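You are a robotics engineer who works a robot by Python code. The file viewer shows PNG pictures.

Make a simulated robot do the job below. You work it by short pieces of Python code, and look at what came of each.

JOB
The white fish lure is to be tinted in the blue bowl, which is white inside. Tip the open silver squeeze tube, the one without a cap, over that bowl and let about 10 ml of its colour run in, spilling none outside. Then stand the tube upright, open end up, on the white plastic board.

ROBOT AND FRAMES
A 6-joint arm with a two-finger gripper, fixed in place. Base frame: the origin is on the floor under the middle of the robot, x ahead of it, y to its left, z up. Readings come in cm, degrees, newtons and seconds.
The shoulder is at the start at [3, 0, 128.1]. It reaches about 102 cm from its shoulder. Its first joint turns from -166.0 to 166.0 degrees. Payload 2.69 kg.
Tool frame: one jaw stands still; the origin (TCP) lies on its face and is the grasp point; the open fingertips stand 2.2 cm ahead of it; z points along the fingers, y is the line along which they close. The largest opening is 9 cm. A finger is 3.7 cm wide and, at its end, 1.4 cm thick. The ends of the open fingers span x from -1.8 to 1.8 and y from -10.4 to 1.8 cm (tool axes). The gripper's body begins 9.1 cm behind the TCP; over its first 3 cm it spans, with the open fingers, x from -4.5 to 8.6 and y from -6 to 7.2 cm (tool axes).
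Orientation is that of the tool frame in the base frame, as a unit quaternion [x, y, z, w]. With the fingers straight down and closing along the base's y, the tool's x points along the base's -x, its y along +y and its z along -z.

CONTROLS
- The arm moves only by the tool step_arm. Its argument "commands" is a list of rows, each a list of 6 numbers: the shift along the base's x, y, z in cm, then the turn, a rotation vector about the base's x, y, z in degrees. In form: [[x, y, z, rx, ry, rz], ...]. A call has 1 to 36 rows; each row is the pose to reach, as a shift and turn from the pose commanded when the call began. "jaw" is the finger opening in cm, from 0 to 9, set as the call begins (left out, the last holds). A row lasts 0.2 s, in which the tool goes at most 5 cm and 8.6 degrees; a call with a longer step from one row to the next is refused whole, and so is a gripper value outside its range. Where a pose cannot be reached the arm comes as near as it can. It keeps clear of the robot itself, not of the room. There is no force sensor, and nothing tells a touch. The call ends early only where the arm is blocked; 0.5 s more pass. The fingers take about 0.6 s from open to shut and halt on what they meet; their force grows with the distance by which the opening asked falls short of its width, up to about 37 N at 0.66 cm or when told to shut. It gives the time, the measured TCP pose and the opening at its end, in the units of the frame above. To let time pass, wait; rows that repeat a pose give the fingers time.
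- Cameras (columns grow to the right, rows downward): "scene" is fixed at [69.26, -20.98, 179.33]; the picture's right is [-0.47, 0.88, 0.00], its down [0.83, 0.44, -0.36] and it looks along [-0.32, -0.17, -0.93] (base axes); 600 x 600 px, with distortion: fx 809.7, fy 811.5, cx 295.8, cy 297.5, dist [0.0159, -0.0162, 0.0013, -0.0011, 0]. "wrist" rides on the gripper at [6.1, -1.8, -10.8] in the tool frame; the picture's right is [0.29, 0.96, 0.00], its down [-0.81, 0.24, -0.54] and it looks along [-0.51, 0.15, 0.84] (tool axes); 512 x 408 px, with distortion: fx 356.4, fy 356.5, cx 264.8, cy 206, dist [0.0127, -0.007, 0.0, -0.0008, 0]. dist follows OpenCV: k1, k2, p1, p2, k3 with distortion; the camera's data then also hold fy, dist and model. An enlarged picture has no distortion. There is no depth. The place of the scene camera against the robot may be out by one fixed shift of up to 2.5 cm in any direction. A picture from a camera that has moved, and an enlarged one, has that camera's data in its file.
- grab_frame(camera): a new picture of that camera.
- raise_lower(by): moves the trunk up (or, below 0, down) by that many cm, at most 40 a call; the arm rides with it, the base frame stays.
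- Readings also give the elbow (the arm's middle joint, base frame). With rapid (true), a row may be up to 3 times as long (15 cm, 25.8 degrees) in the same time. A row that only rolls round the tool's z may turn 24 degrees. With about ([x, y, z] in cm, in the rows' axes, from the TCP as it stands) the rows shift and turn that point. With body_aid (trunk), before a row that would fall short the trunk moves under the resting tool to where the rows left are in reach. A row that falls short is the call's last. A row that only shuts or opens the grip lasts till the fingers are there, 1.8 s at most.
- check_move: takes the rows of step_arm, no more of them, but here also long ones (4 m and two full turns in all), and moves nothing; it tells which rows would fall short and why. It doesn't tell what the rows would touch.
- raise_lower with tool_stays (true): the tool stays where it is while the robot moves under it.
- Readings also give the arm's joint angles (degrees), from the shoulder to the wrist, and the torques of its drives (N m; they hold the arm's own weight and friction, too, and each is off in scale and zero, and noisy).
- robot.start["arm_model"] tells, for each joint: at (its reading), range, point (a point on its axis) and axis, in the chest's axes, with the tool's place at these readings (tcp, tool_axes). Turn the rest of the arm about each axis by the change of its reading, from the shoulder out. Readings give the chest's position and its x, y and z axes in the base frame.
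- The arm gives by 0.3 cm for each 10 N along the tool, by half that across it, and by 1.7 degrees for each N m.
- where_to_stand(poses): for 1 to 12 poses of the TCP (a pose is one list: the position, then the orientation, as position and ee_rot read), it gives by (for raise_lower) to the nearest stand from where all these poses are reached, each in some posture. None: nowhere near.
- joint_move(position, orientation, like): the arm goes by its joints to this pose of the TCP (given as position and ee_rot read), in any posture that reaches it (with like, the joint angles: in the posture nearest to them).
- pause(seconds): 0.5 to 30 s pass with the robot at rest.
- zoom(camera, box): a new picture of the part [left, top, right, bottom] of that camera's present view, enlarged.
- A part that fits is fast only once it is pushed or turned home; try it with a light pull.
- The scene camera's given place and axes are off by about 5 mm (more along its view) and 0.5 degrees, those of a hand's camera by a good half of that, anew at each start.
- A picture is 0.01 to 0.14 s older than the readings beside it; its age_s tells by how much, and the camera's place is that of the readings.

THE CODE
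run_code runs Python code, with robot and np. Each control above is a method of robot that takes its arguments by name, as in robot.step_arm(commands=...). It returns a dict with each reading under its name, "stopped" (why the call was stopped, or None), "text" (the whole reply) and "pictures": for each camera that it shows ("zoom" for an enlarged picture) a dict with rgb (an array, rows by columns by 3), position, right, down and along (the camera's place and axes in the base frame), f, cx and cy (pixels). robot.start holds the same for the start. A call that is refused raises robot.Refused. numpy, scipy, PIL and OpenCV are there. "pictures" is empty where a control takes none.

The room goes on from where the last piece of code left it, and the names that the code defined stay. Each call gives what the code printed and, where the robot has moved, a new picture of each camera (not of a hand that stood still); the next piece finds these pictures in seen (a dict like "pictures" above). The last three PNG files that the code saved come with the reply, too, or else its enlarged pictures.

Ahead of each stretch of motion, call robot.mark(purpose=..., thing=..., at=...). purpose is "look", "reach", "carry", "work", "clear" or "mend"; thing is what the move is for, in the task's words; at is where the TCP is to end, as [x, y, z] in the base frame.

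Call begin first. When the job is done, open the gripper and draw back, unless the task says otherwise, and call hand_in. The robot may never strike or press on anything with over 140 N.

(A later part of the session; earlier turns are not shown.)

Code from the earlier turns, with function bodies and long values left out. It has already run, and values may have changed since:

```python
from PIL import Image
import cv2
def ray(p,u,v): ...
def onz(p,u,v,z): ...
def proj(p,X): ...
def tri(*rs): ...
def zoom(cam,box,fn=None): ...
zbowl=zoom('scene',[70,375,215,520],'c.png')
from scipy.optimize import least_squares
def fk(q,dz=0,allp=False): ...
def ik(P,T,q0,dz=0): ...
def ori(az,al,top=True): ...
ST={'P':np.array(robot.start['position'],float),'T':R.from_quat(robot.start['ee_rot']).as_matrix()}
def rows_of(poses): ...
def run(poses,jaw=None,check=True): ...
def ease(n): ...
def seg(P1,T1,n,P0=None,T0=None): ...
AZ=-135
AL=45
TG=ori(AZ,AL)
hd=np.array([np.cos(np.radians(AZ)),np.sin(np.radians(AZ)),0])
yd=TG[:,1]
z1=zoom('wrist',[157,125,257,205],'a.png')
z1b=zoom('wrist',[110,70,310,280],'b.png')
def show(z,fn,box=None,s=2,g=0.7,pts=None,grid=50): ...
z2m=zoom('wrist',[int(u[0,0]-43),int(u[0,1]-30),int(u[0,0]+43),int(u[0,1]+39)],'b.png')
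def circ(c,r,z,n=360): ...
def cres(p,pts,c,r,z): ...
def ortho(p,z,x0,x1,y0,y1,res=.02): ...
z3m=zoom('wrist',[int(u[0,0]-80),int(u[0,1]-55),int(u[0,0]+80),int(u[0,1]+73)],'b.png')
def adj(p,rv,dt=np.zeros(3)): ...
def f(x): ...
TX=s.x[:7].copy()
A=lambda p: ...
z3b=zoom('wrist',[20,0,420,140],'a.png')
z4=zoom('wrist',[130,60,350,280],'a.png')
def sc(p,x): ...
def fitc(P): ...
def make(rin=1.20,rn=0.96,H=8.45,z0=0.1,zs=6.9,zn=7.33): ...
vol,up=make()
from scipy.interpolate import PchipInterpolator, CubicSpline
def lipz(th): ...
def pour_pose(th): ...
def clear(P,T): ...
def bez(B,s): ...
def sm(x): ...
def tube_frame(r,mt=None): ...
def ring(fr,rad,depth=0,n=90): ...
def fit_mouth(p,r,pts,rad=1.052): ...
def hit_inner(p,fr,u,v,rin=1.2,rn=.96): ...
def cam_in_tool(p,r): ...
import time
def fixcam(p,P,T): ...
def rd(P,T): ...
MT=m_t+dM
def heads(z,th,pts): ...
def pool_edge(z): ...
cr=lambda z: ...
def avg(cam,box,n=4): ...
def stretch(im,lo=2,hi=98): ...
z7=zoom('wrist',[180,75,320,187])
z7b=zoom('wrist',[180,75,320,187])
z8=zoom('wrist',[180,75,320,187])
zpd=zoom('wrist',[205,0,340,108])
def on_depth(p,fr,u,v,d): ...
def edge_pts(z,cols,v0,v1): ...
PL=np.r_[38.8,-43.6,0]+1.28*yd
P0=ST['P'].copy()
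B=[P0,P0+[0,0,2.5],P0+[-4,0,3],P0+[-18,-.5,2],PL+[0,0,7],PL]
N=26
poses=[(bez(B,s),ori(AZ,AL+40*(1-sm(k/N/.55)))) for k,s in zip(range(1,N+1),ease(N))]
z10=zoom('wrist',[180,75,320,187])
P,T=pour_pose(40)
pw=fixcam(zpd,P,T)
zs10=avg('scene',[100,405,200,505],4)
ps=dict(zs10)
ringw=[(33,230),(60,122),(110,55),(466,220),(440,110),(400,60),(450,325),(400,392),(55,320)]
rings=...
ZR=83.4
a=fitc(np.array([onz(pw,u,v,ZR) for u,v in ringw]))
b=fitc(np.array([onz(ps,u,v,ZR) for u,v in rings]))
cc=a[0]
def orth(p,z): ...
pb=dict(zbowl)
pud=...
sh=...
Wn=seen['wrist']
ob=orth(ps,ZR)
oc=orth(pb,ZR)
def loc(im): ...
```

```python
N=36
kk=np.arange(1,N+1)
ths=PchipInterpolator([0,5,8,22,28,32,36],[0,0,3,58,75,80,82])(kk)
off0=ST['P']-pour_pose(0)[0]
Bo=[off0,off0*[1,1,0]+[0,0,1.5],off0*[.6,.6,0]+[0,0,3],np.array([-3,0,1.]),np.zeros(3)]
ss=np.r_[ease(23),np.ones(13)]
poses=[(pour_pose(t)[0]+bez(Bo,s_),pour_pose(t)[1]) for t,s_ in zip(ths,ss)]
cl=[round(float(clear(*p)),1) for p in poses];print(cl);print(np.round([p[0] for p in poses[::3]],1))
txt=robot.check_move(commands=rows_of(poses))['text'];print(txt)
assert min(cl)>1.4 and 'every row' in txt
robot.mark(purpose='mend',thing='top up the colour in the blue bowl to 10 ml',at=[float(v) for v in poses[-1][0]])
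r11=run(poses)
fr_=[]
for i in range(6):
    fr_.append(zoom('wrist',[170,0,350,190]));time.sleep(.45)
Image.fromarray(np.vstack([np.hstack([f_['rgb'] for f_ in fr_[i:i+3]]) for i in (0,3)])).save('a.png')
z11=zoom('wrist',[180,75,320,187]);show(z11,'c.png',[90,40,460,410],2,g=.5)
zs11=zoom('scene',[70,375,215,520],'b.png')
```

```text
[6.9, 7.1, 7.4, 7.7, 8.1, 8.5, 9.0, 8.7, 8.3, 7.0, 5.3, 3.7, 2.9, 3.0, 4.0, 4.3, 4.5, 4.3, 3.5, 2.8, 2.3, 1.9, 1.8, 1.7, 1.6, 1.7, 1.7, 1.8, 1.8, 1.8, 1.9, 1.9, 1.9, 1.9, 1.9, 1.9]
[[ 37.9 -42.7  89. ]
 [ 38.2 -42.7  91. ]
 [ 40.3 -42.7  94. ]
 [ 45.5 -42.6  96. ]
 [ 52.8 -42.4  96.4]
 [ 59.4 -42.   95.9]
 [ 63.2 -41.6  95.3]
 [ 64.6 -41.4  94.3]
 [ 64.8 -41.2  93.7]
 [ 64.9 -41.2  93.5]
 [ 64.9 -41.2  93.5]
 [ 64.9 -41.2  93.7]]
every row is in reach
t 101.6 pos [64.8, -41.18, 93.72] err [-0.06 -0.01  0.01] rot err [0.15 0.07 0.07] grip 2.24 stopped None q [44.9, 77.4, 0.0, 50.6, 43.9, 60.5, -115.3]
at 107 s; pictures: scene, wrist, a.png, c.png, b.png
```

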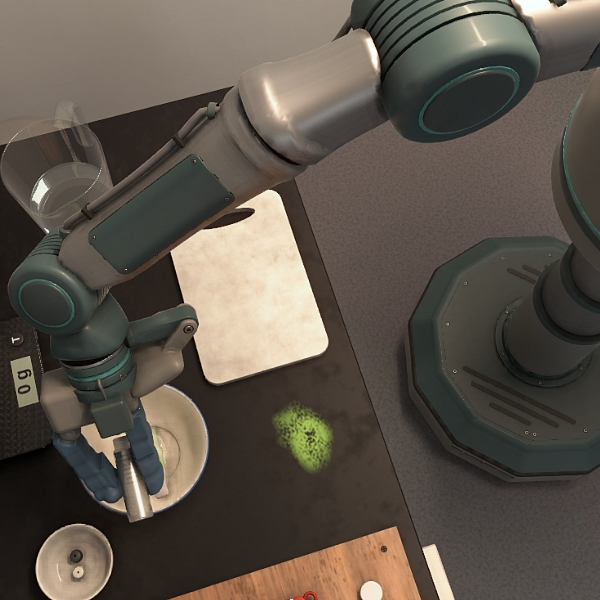

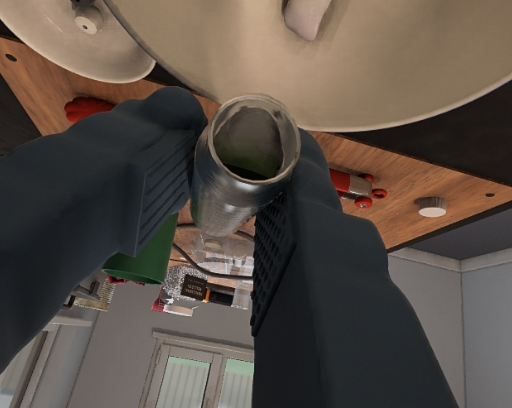

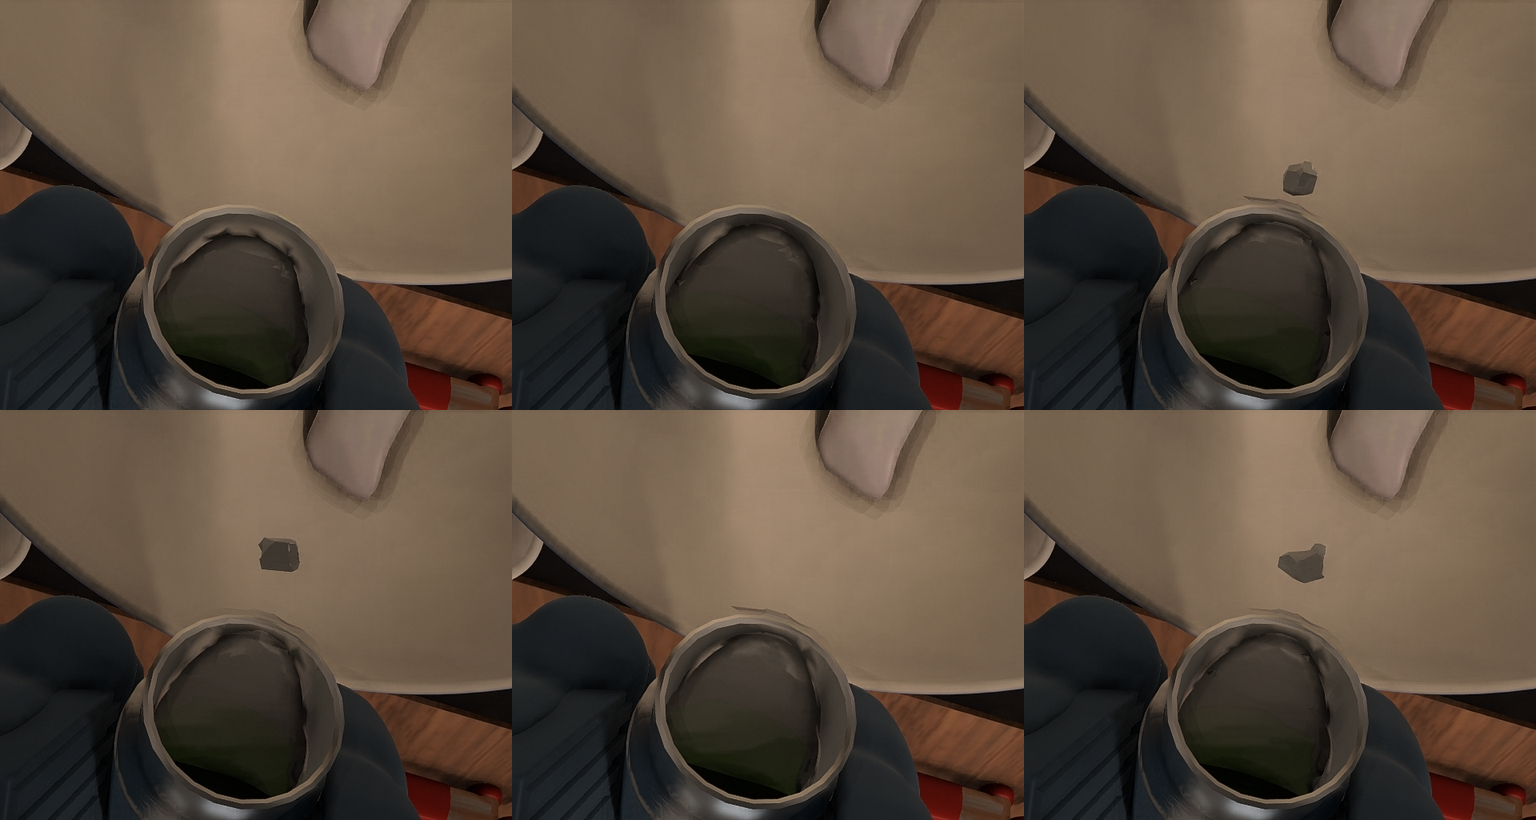

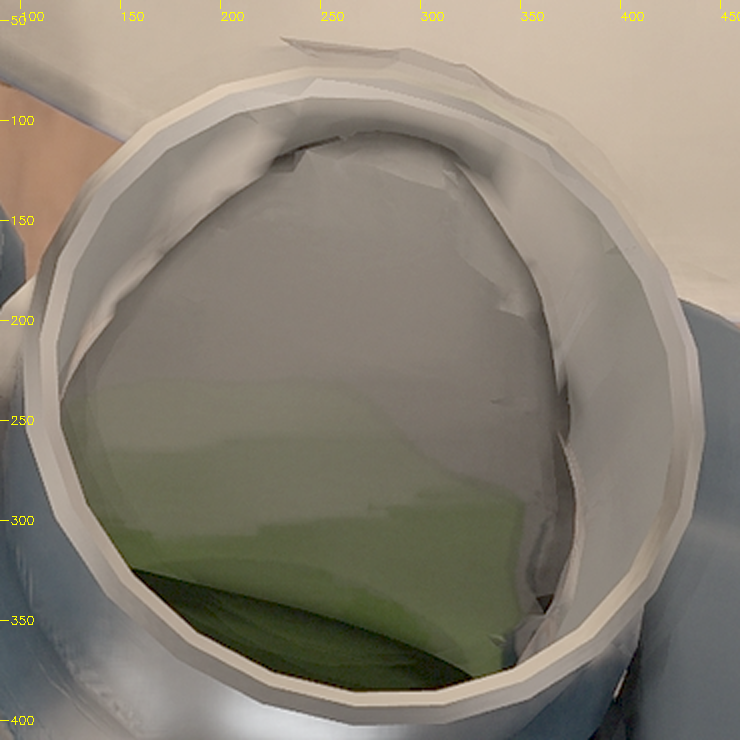

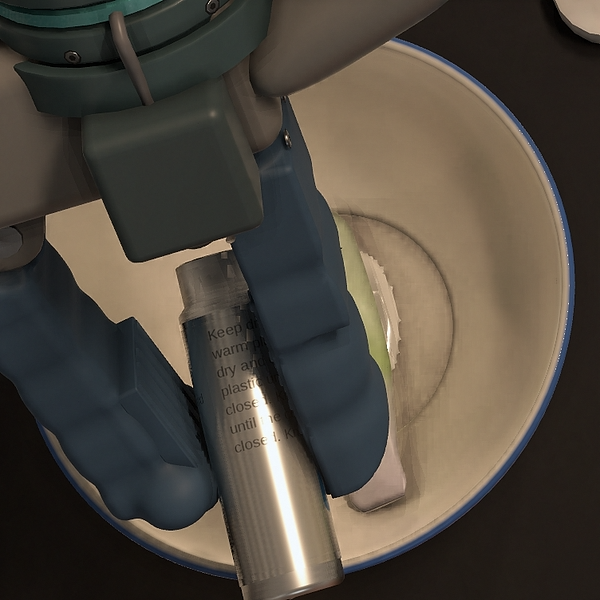

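```python
def chord(z):
    g=cv2.GaussianBlur(z['rgb'].astype(np.float32).mean(2),(0,0),1.5);g=np.log(g+3);out=[]
    for u,vmax in ((200,356),(225,370),(250,378),(275,381),(295,381)):
        d=np.diff(g[300:vmax,u-3:u+4].mean(1));out.append((u,300.5+np.argmin(d)))
    return out
def gauge(z,th,d=2.9):
    P,T=pour_pose(th);p=fixcam(z,P,T);fr=tube_frame(rd(P,T),MT);lip=fr[0]+.96*fr[2]
    c_=chord(z);h=np.mean([on_depth(p,fr,u,v,d)[0][2]-lip[2] for u,v in c_]);return [v for u,v in c_],round(h,3),round(vol(th,h),2)
for z,th in ((z7,79),(z7b,79),(z8,80.5),(z11,82)):print(th,gauge(z,th))
for i in range(6):
    z=zoom('wrist',[180,75,320,187]);print(gauge(z,82));time.sleep(.5)
show(z,'c.png',[90,40,460,410],2,g=.5)
zs12=zoom('scene',[70,375,215,520],'b.png')
```

```text
79 ([np.float64(344.5), np.float64(351.5), np.float64(358.5), np.float64(366.5), np.float64(376.5)], np.float64(0.236), np.float64(19.89))
79 ([np.float64(336.5), np.float64(343.5), np.float64(351.5), np.float64(359.5), np.float64(368.5)], np.float64(0.173), np.float64(18.76))
80.5 ([np.float64(333.5), np.float64(339.5), np.float64(346.5), np.float64(354.5), np.float64(364.5)], np.float64(0.216), np.float64(17.44))
82 ([np.float64(334.5), np.float64(340.5), np.float64(346.5), np.float64(354.5), np.float64(362.5)], np.float64(0.294), np.float64(16.72))
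([np.float64(327.5), np.float64(333.5), np.float64(341.5), np.float64(349.5), np.float64(359.5)], np.float64(0.248), np.float64(15.88))
([np.float64(328.5), np.float64(335.5), np.float64(342.5), np.float64(350.5), np.float64(358.5)], np.float64(0.255), np.float64(16.0))
([np.float64(327.5), np.float64(334.5), np.float64(341.5), np.float64(349.5), np.float64(357.5)], np.float64(0.246), np.float64(15.84))
([np.float64(326.5), np.float64(332.5), np.float64(340.5), np.float64(347.5), np.float64(357.5)], np.float64(0.236), np.float64(15.66))
([np.float64(325.5), np.float64(332.5), np.float64(339.5), np.float64(347.5), np.float64(354.5)], np.float64(0.228), np.float64(15.5))
([np.float64(324.5), np.float64(331.5), np.float64(338.5), np.float64(346.5), np.float64(354.5)], np.float64(0.221), np.float64(15.38))
at 113 s; pictures: c.png, b.png
```

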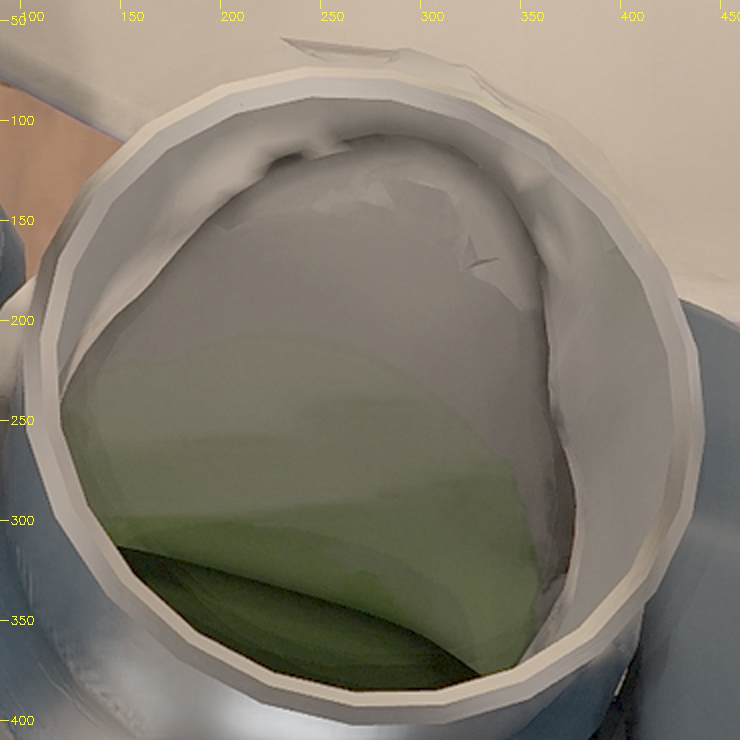

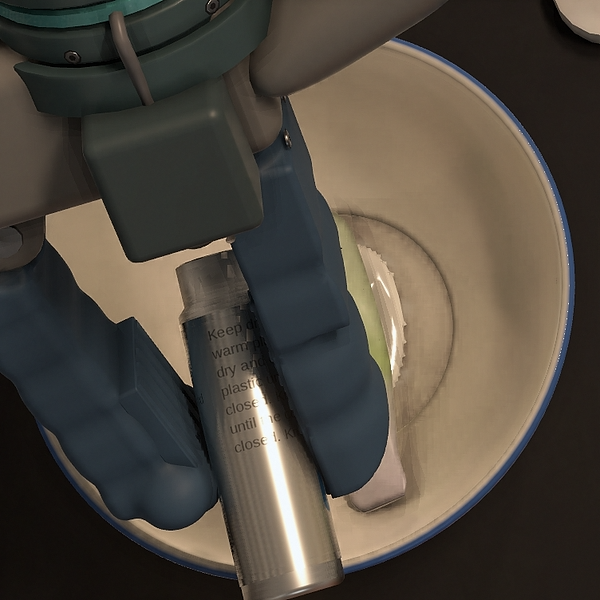

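```python
N=36;kk=np.arange(1,N+1)
ths=PchipInterpolator([0,2,6,14,22,25,36],[82,79,62,28,3,0,0])(kk)
PLc=np.r_[38.8,-43.6,0]+1.28*yd;PLc[2]=88.4
off1=PLc-pour_pose(0)[0]
Bo=[np.zeros(3),np.array([-3,0,1.5]),off1*[.6,.6,0]+[0,0,3],off1*[1,1,0]+[0,0,1.5],off1]
ss=np.r_[np.zeros(10),ease(26)]
poses=[(pour_pose(t)[0]+bez(Bo,s_),pour_pose(t)[1]) for t,s_ in zip(ths,ss)]
cl=[round(float(clear(*p)),1) for p in poses];print(cl)
assert min(cl)>1.4
robot.mark(purpose='carry',thing='tube onto the white plastic board',at=[float(PLc[0]),float(PLc[1]),87.4])
r12=run(poses)
W12=robot.grab_frame(camera='wrist')['pictures']['wrist']
z12=zoom('wrist',[130,60,350,280],'a.png')
zs13=zoom('scene',[100,405,200,505],'b.png')
Image.fromarray(np.hstack([z4['rgb'],z12['rgb']])).save('a.png')
```

```text
[1.9, 1.9, 1.8, 1.7, 1.6, 1.7, 1.9, 2.2, 2.5, 2.8, 2.9, 3.1, 3.5, 3.9, 4.6, 4.9, 4.7, 4.3, 3.6, 3.2, 3.5, 4.0, 5.3, 6.8, 7.9, 8.3, 8.7, 8.7, 8.3, 8.0, 7.6, 7.3, 7.1, 6.9, 6.7, 6.7]
t 120.8 pos [37.92, -42.61, 88.62] err [0.03 0.08 0.22] rot err [ 0.29  0.03 -0.06] grip 2.24 stopped None q [33.4, 68.2, 0.0, 91.8, -61.5, 51.9, -25.1]
at 121 s; pictures: scene, wrist, b.png, a.png
```

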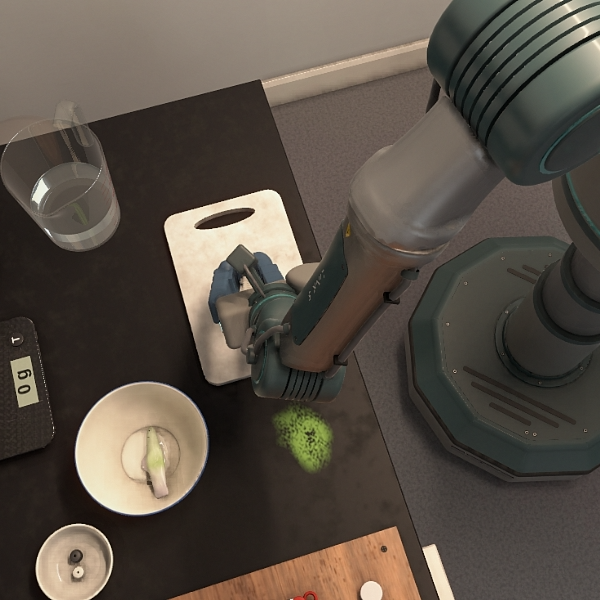

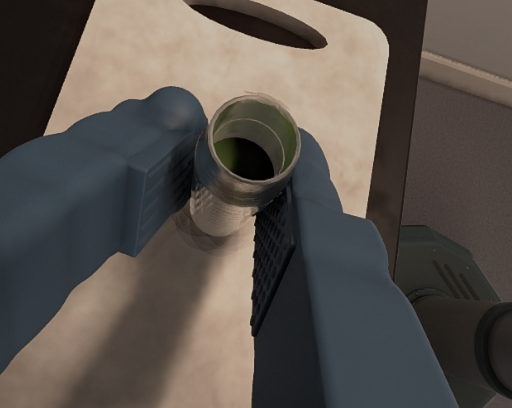

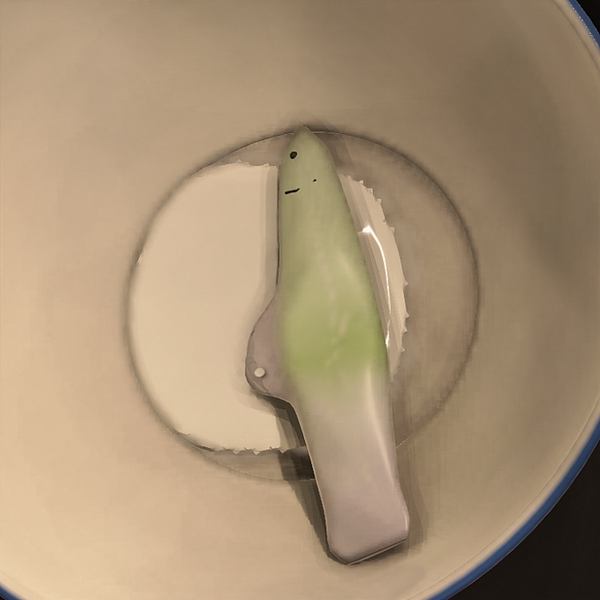

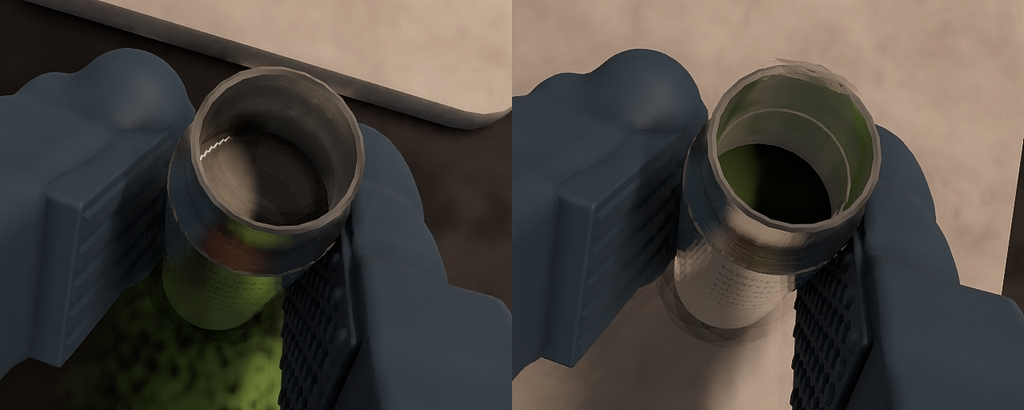

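```python
PD=PLc.copy();PD[2]=87.33
r13=run(seg(PD,TG,5))
z13=zoom('wrist',[130,60,350,280])
Image.fromarray(np.hstack([z12['rgb'],z13['rgb']])).save('a.png')
print(r12['joint torques'],r13['joint torques'])
pud=np.array([(277,167),(235,164),(195,175),(160,210),(137,260),(130,320),(145,385),(175,430),(210,449),(280,450),(330,440),(370,410),(398,368),(408,320),(402,260),(385,215),(362,185),(340,173)])
print('area',cv2.contourArea(np.array([onz(zs13,u,v,ZR) for u,v in pud])[:,:2].astype(np.float32)))
```

```text
t 125.0 pos [37.68, -42.66, 87.52] err [-0.21  0.03  0.19] rot err [ 0.29  0.03 -0.06] grip 2.24 stopped None q [33.4, 69.5, 0.0, 91.1, -61.9, 51.6, -24.6]
[0.84, -29.57, 1.77, -6.4, -0.54, 1.17, -0.17] [0.74, -27.82, 2.27, -6.63, -0.39, 0.78, -0.31]
area 24.997285573430418
at 125 s; pictures: scene, wrist, a.png
```

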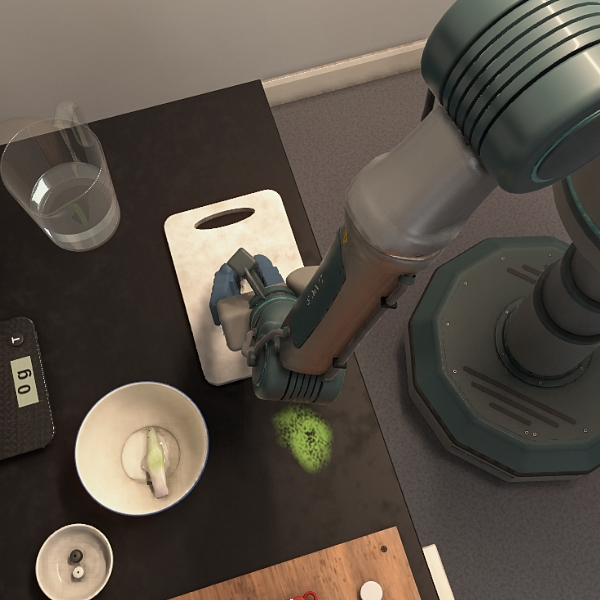

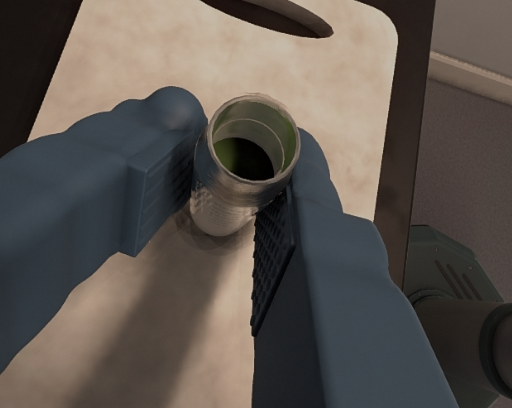

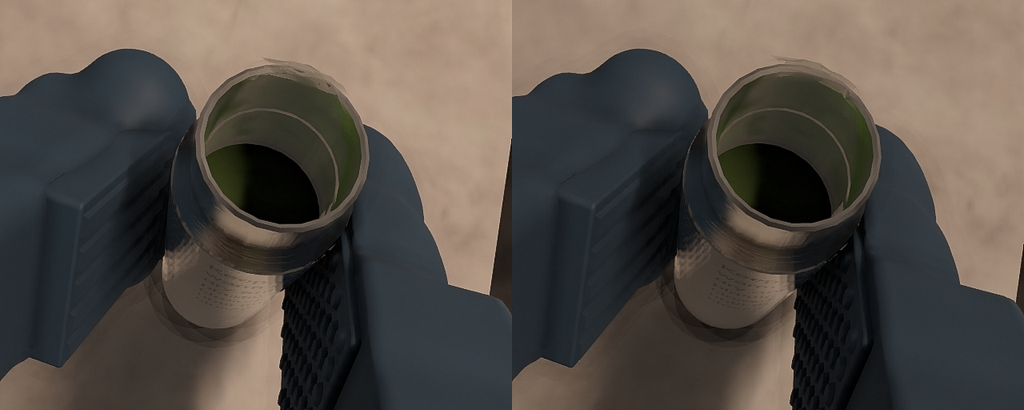

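```python
PE=PD+1.4*yd-9*hd+[0,0,14]
robot.mark(purpose='clear',thing='tube standing on the white plastic board',at=[float(v) for v in PE])
poses=[(PD,TG)]*2+[(PD+.25*yd,TG),(PD+.7*yd,TG),(PD+1.1*yd+[0,0,.3],TG)]
Bz=[PD+1.1*yd+[0,0,.3],PD+1.5*yd-2*hd+[0,0,3],PE]
poses+=[(bez(Bz,s_),TG) for s_ in PchipInterpolator([0,.15,.6,1],[0,.15,.72,1])(np.arange(1,11)/10)]
r14=run(poses,jaw=7)
zoom('scene',[150,180,350,400],'a.png');zoom('scene',[20,350,350,600],'b.png')
Wf=robot.grab_frame(camera='wrist')['pictures']['wrist'];u=proj(Wf,[38.8,-43.6,88])[0];print(u)
zoom('wrist',[int(u[0]-70),max(0,int(u[1]-60)),int(u[0]+70),int(u[1]+60)],'c.png')
```

```text
t 129.3 pos [43.3, -35.34, 101.59] err [0.03 0.   0.26] rot err [0.27 0.19 0.06] grip 6.97 stopped None q [24.2, 53.3, 0.0, 97.1, -49.2, 60.5, -32.3]
[217.05189935 112.29874719]
at 130 s; pictures: scene, wrist, a.png, b.png, c.png
```

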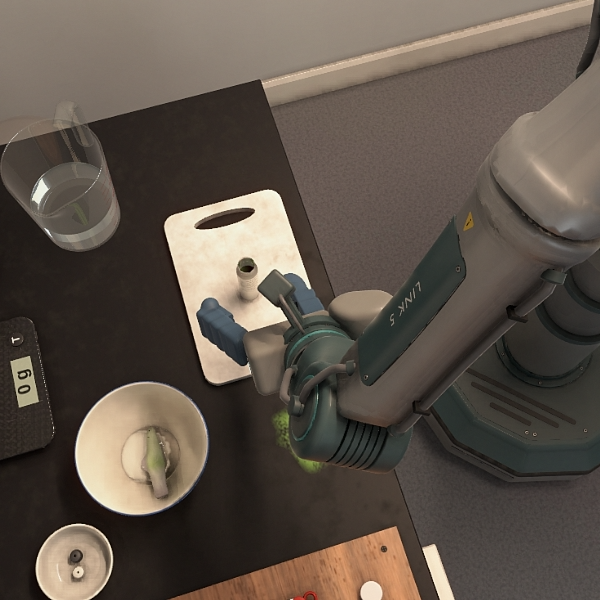

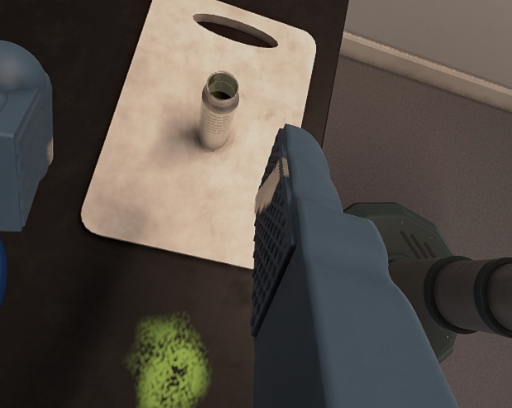

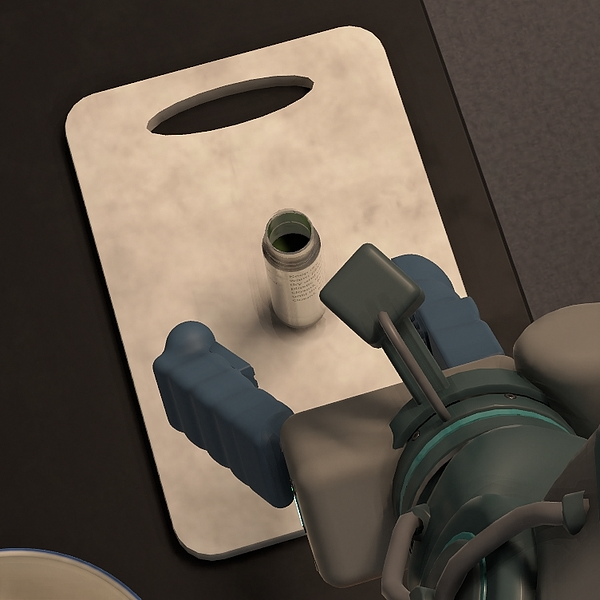

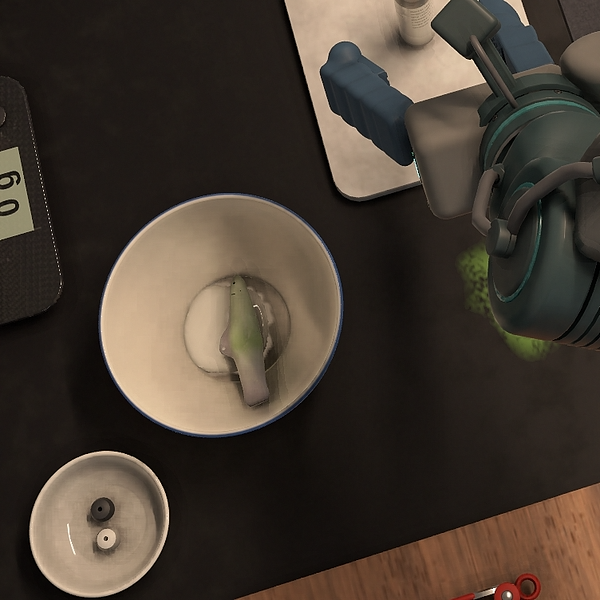

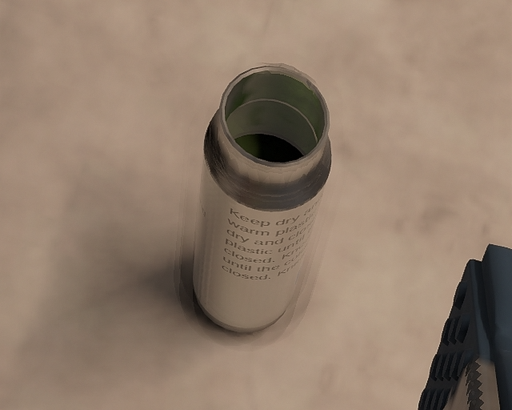

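```python
zoom('wrist',[225,135,325,235],'a.png')
zf=zoom('scene',[60,370,300,600]);Image.fromarray(np.clip((zf['rgb']/255.)**.5*280,0,255).astype(np.uint8)).resize((1000,1000)).save('b.png')
zoom('wrist',[0,100,110,200],'c.png')
```

```text
at 134 s; pictures: a.png, b.png, c.png
```

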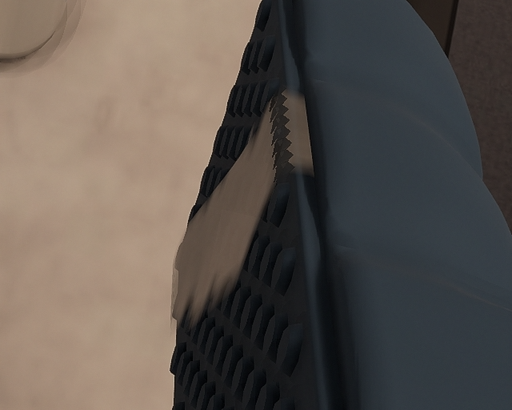

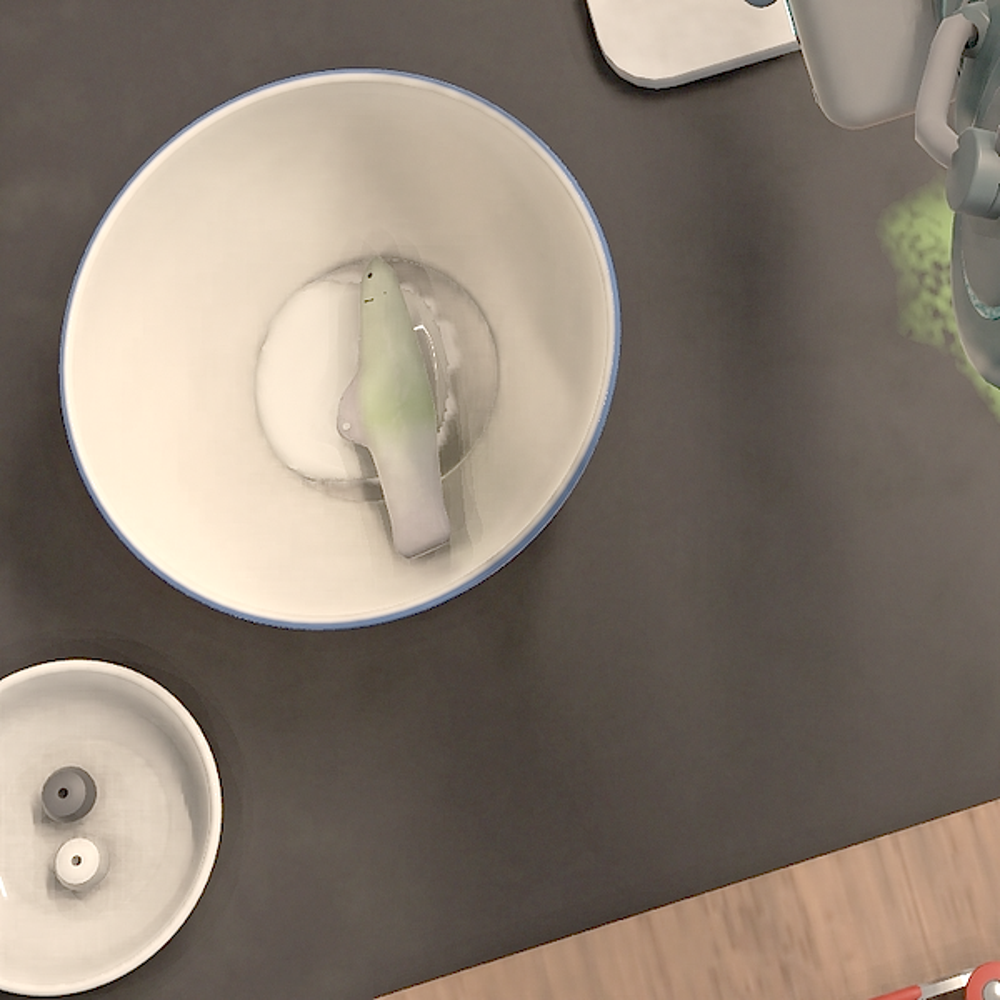

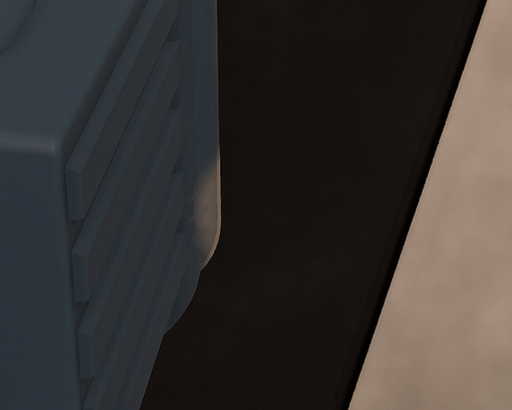

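Request:
hand_in()

```text
Handed in.
```

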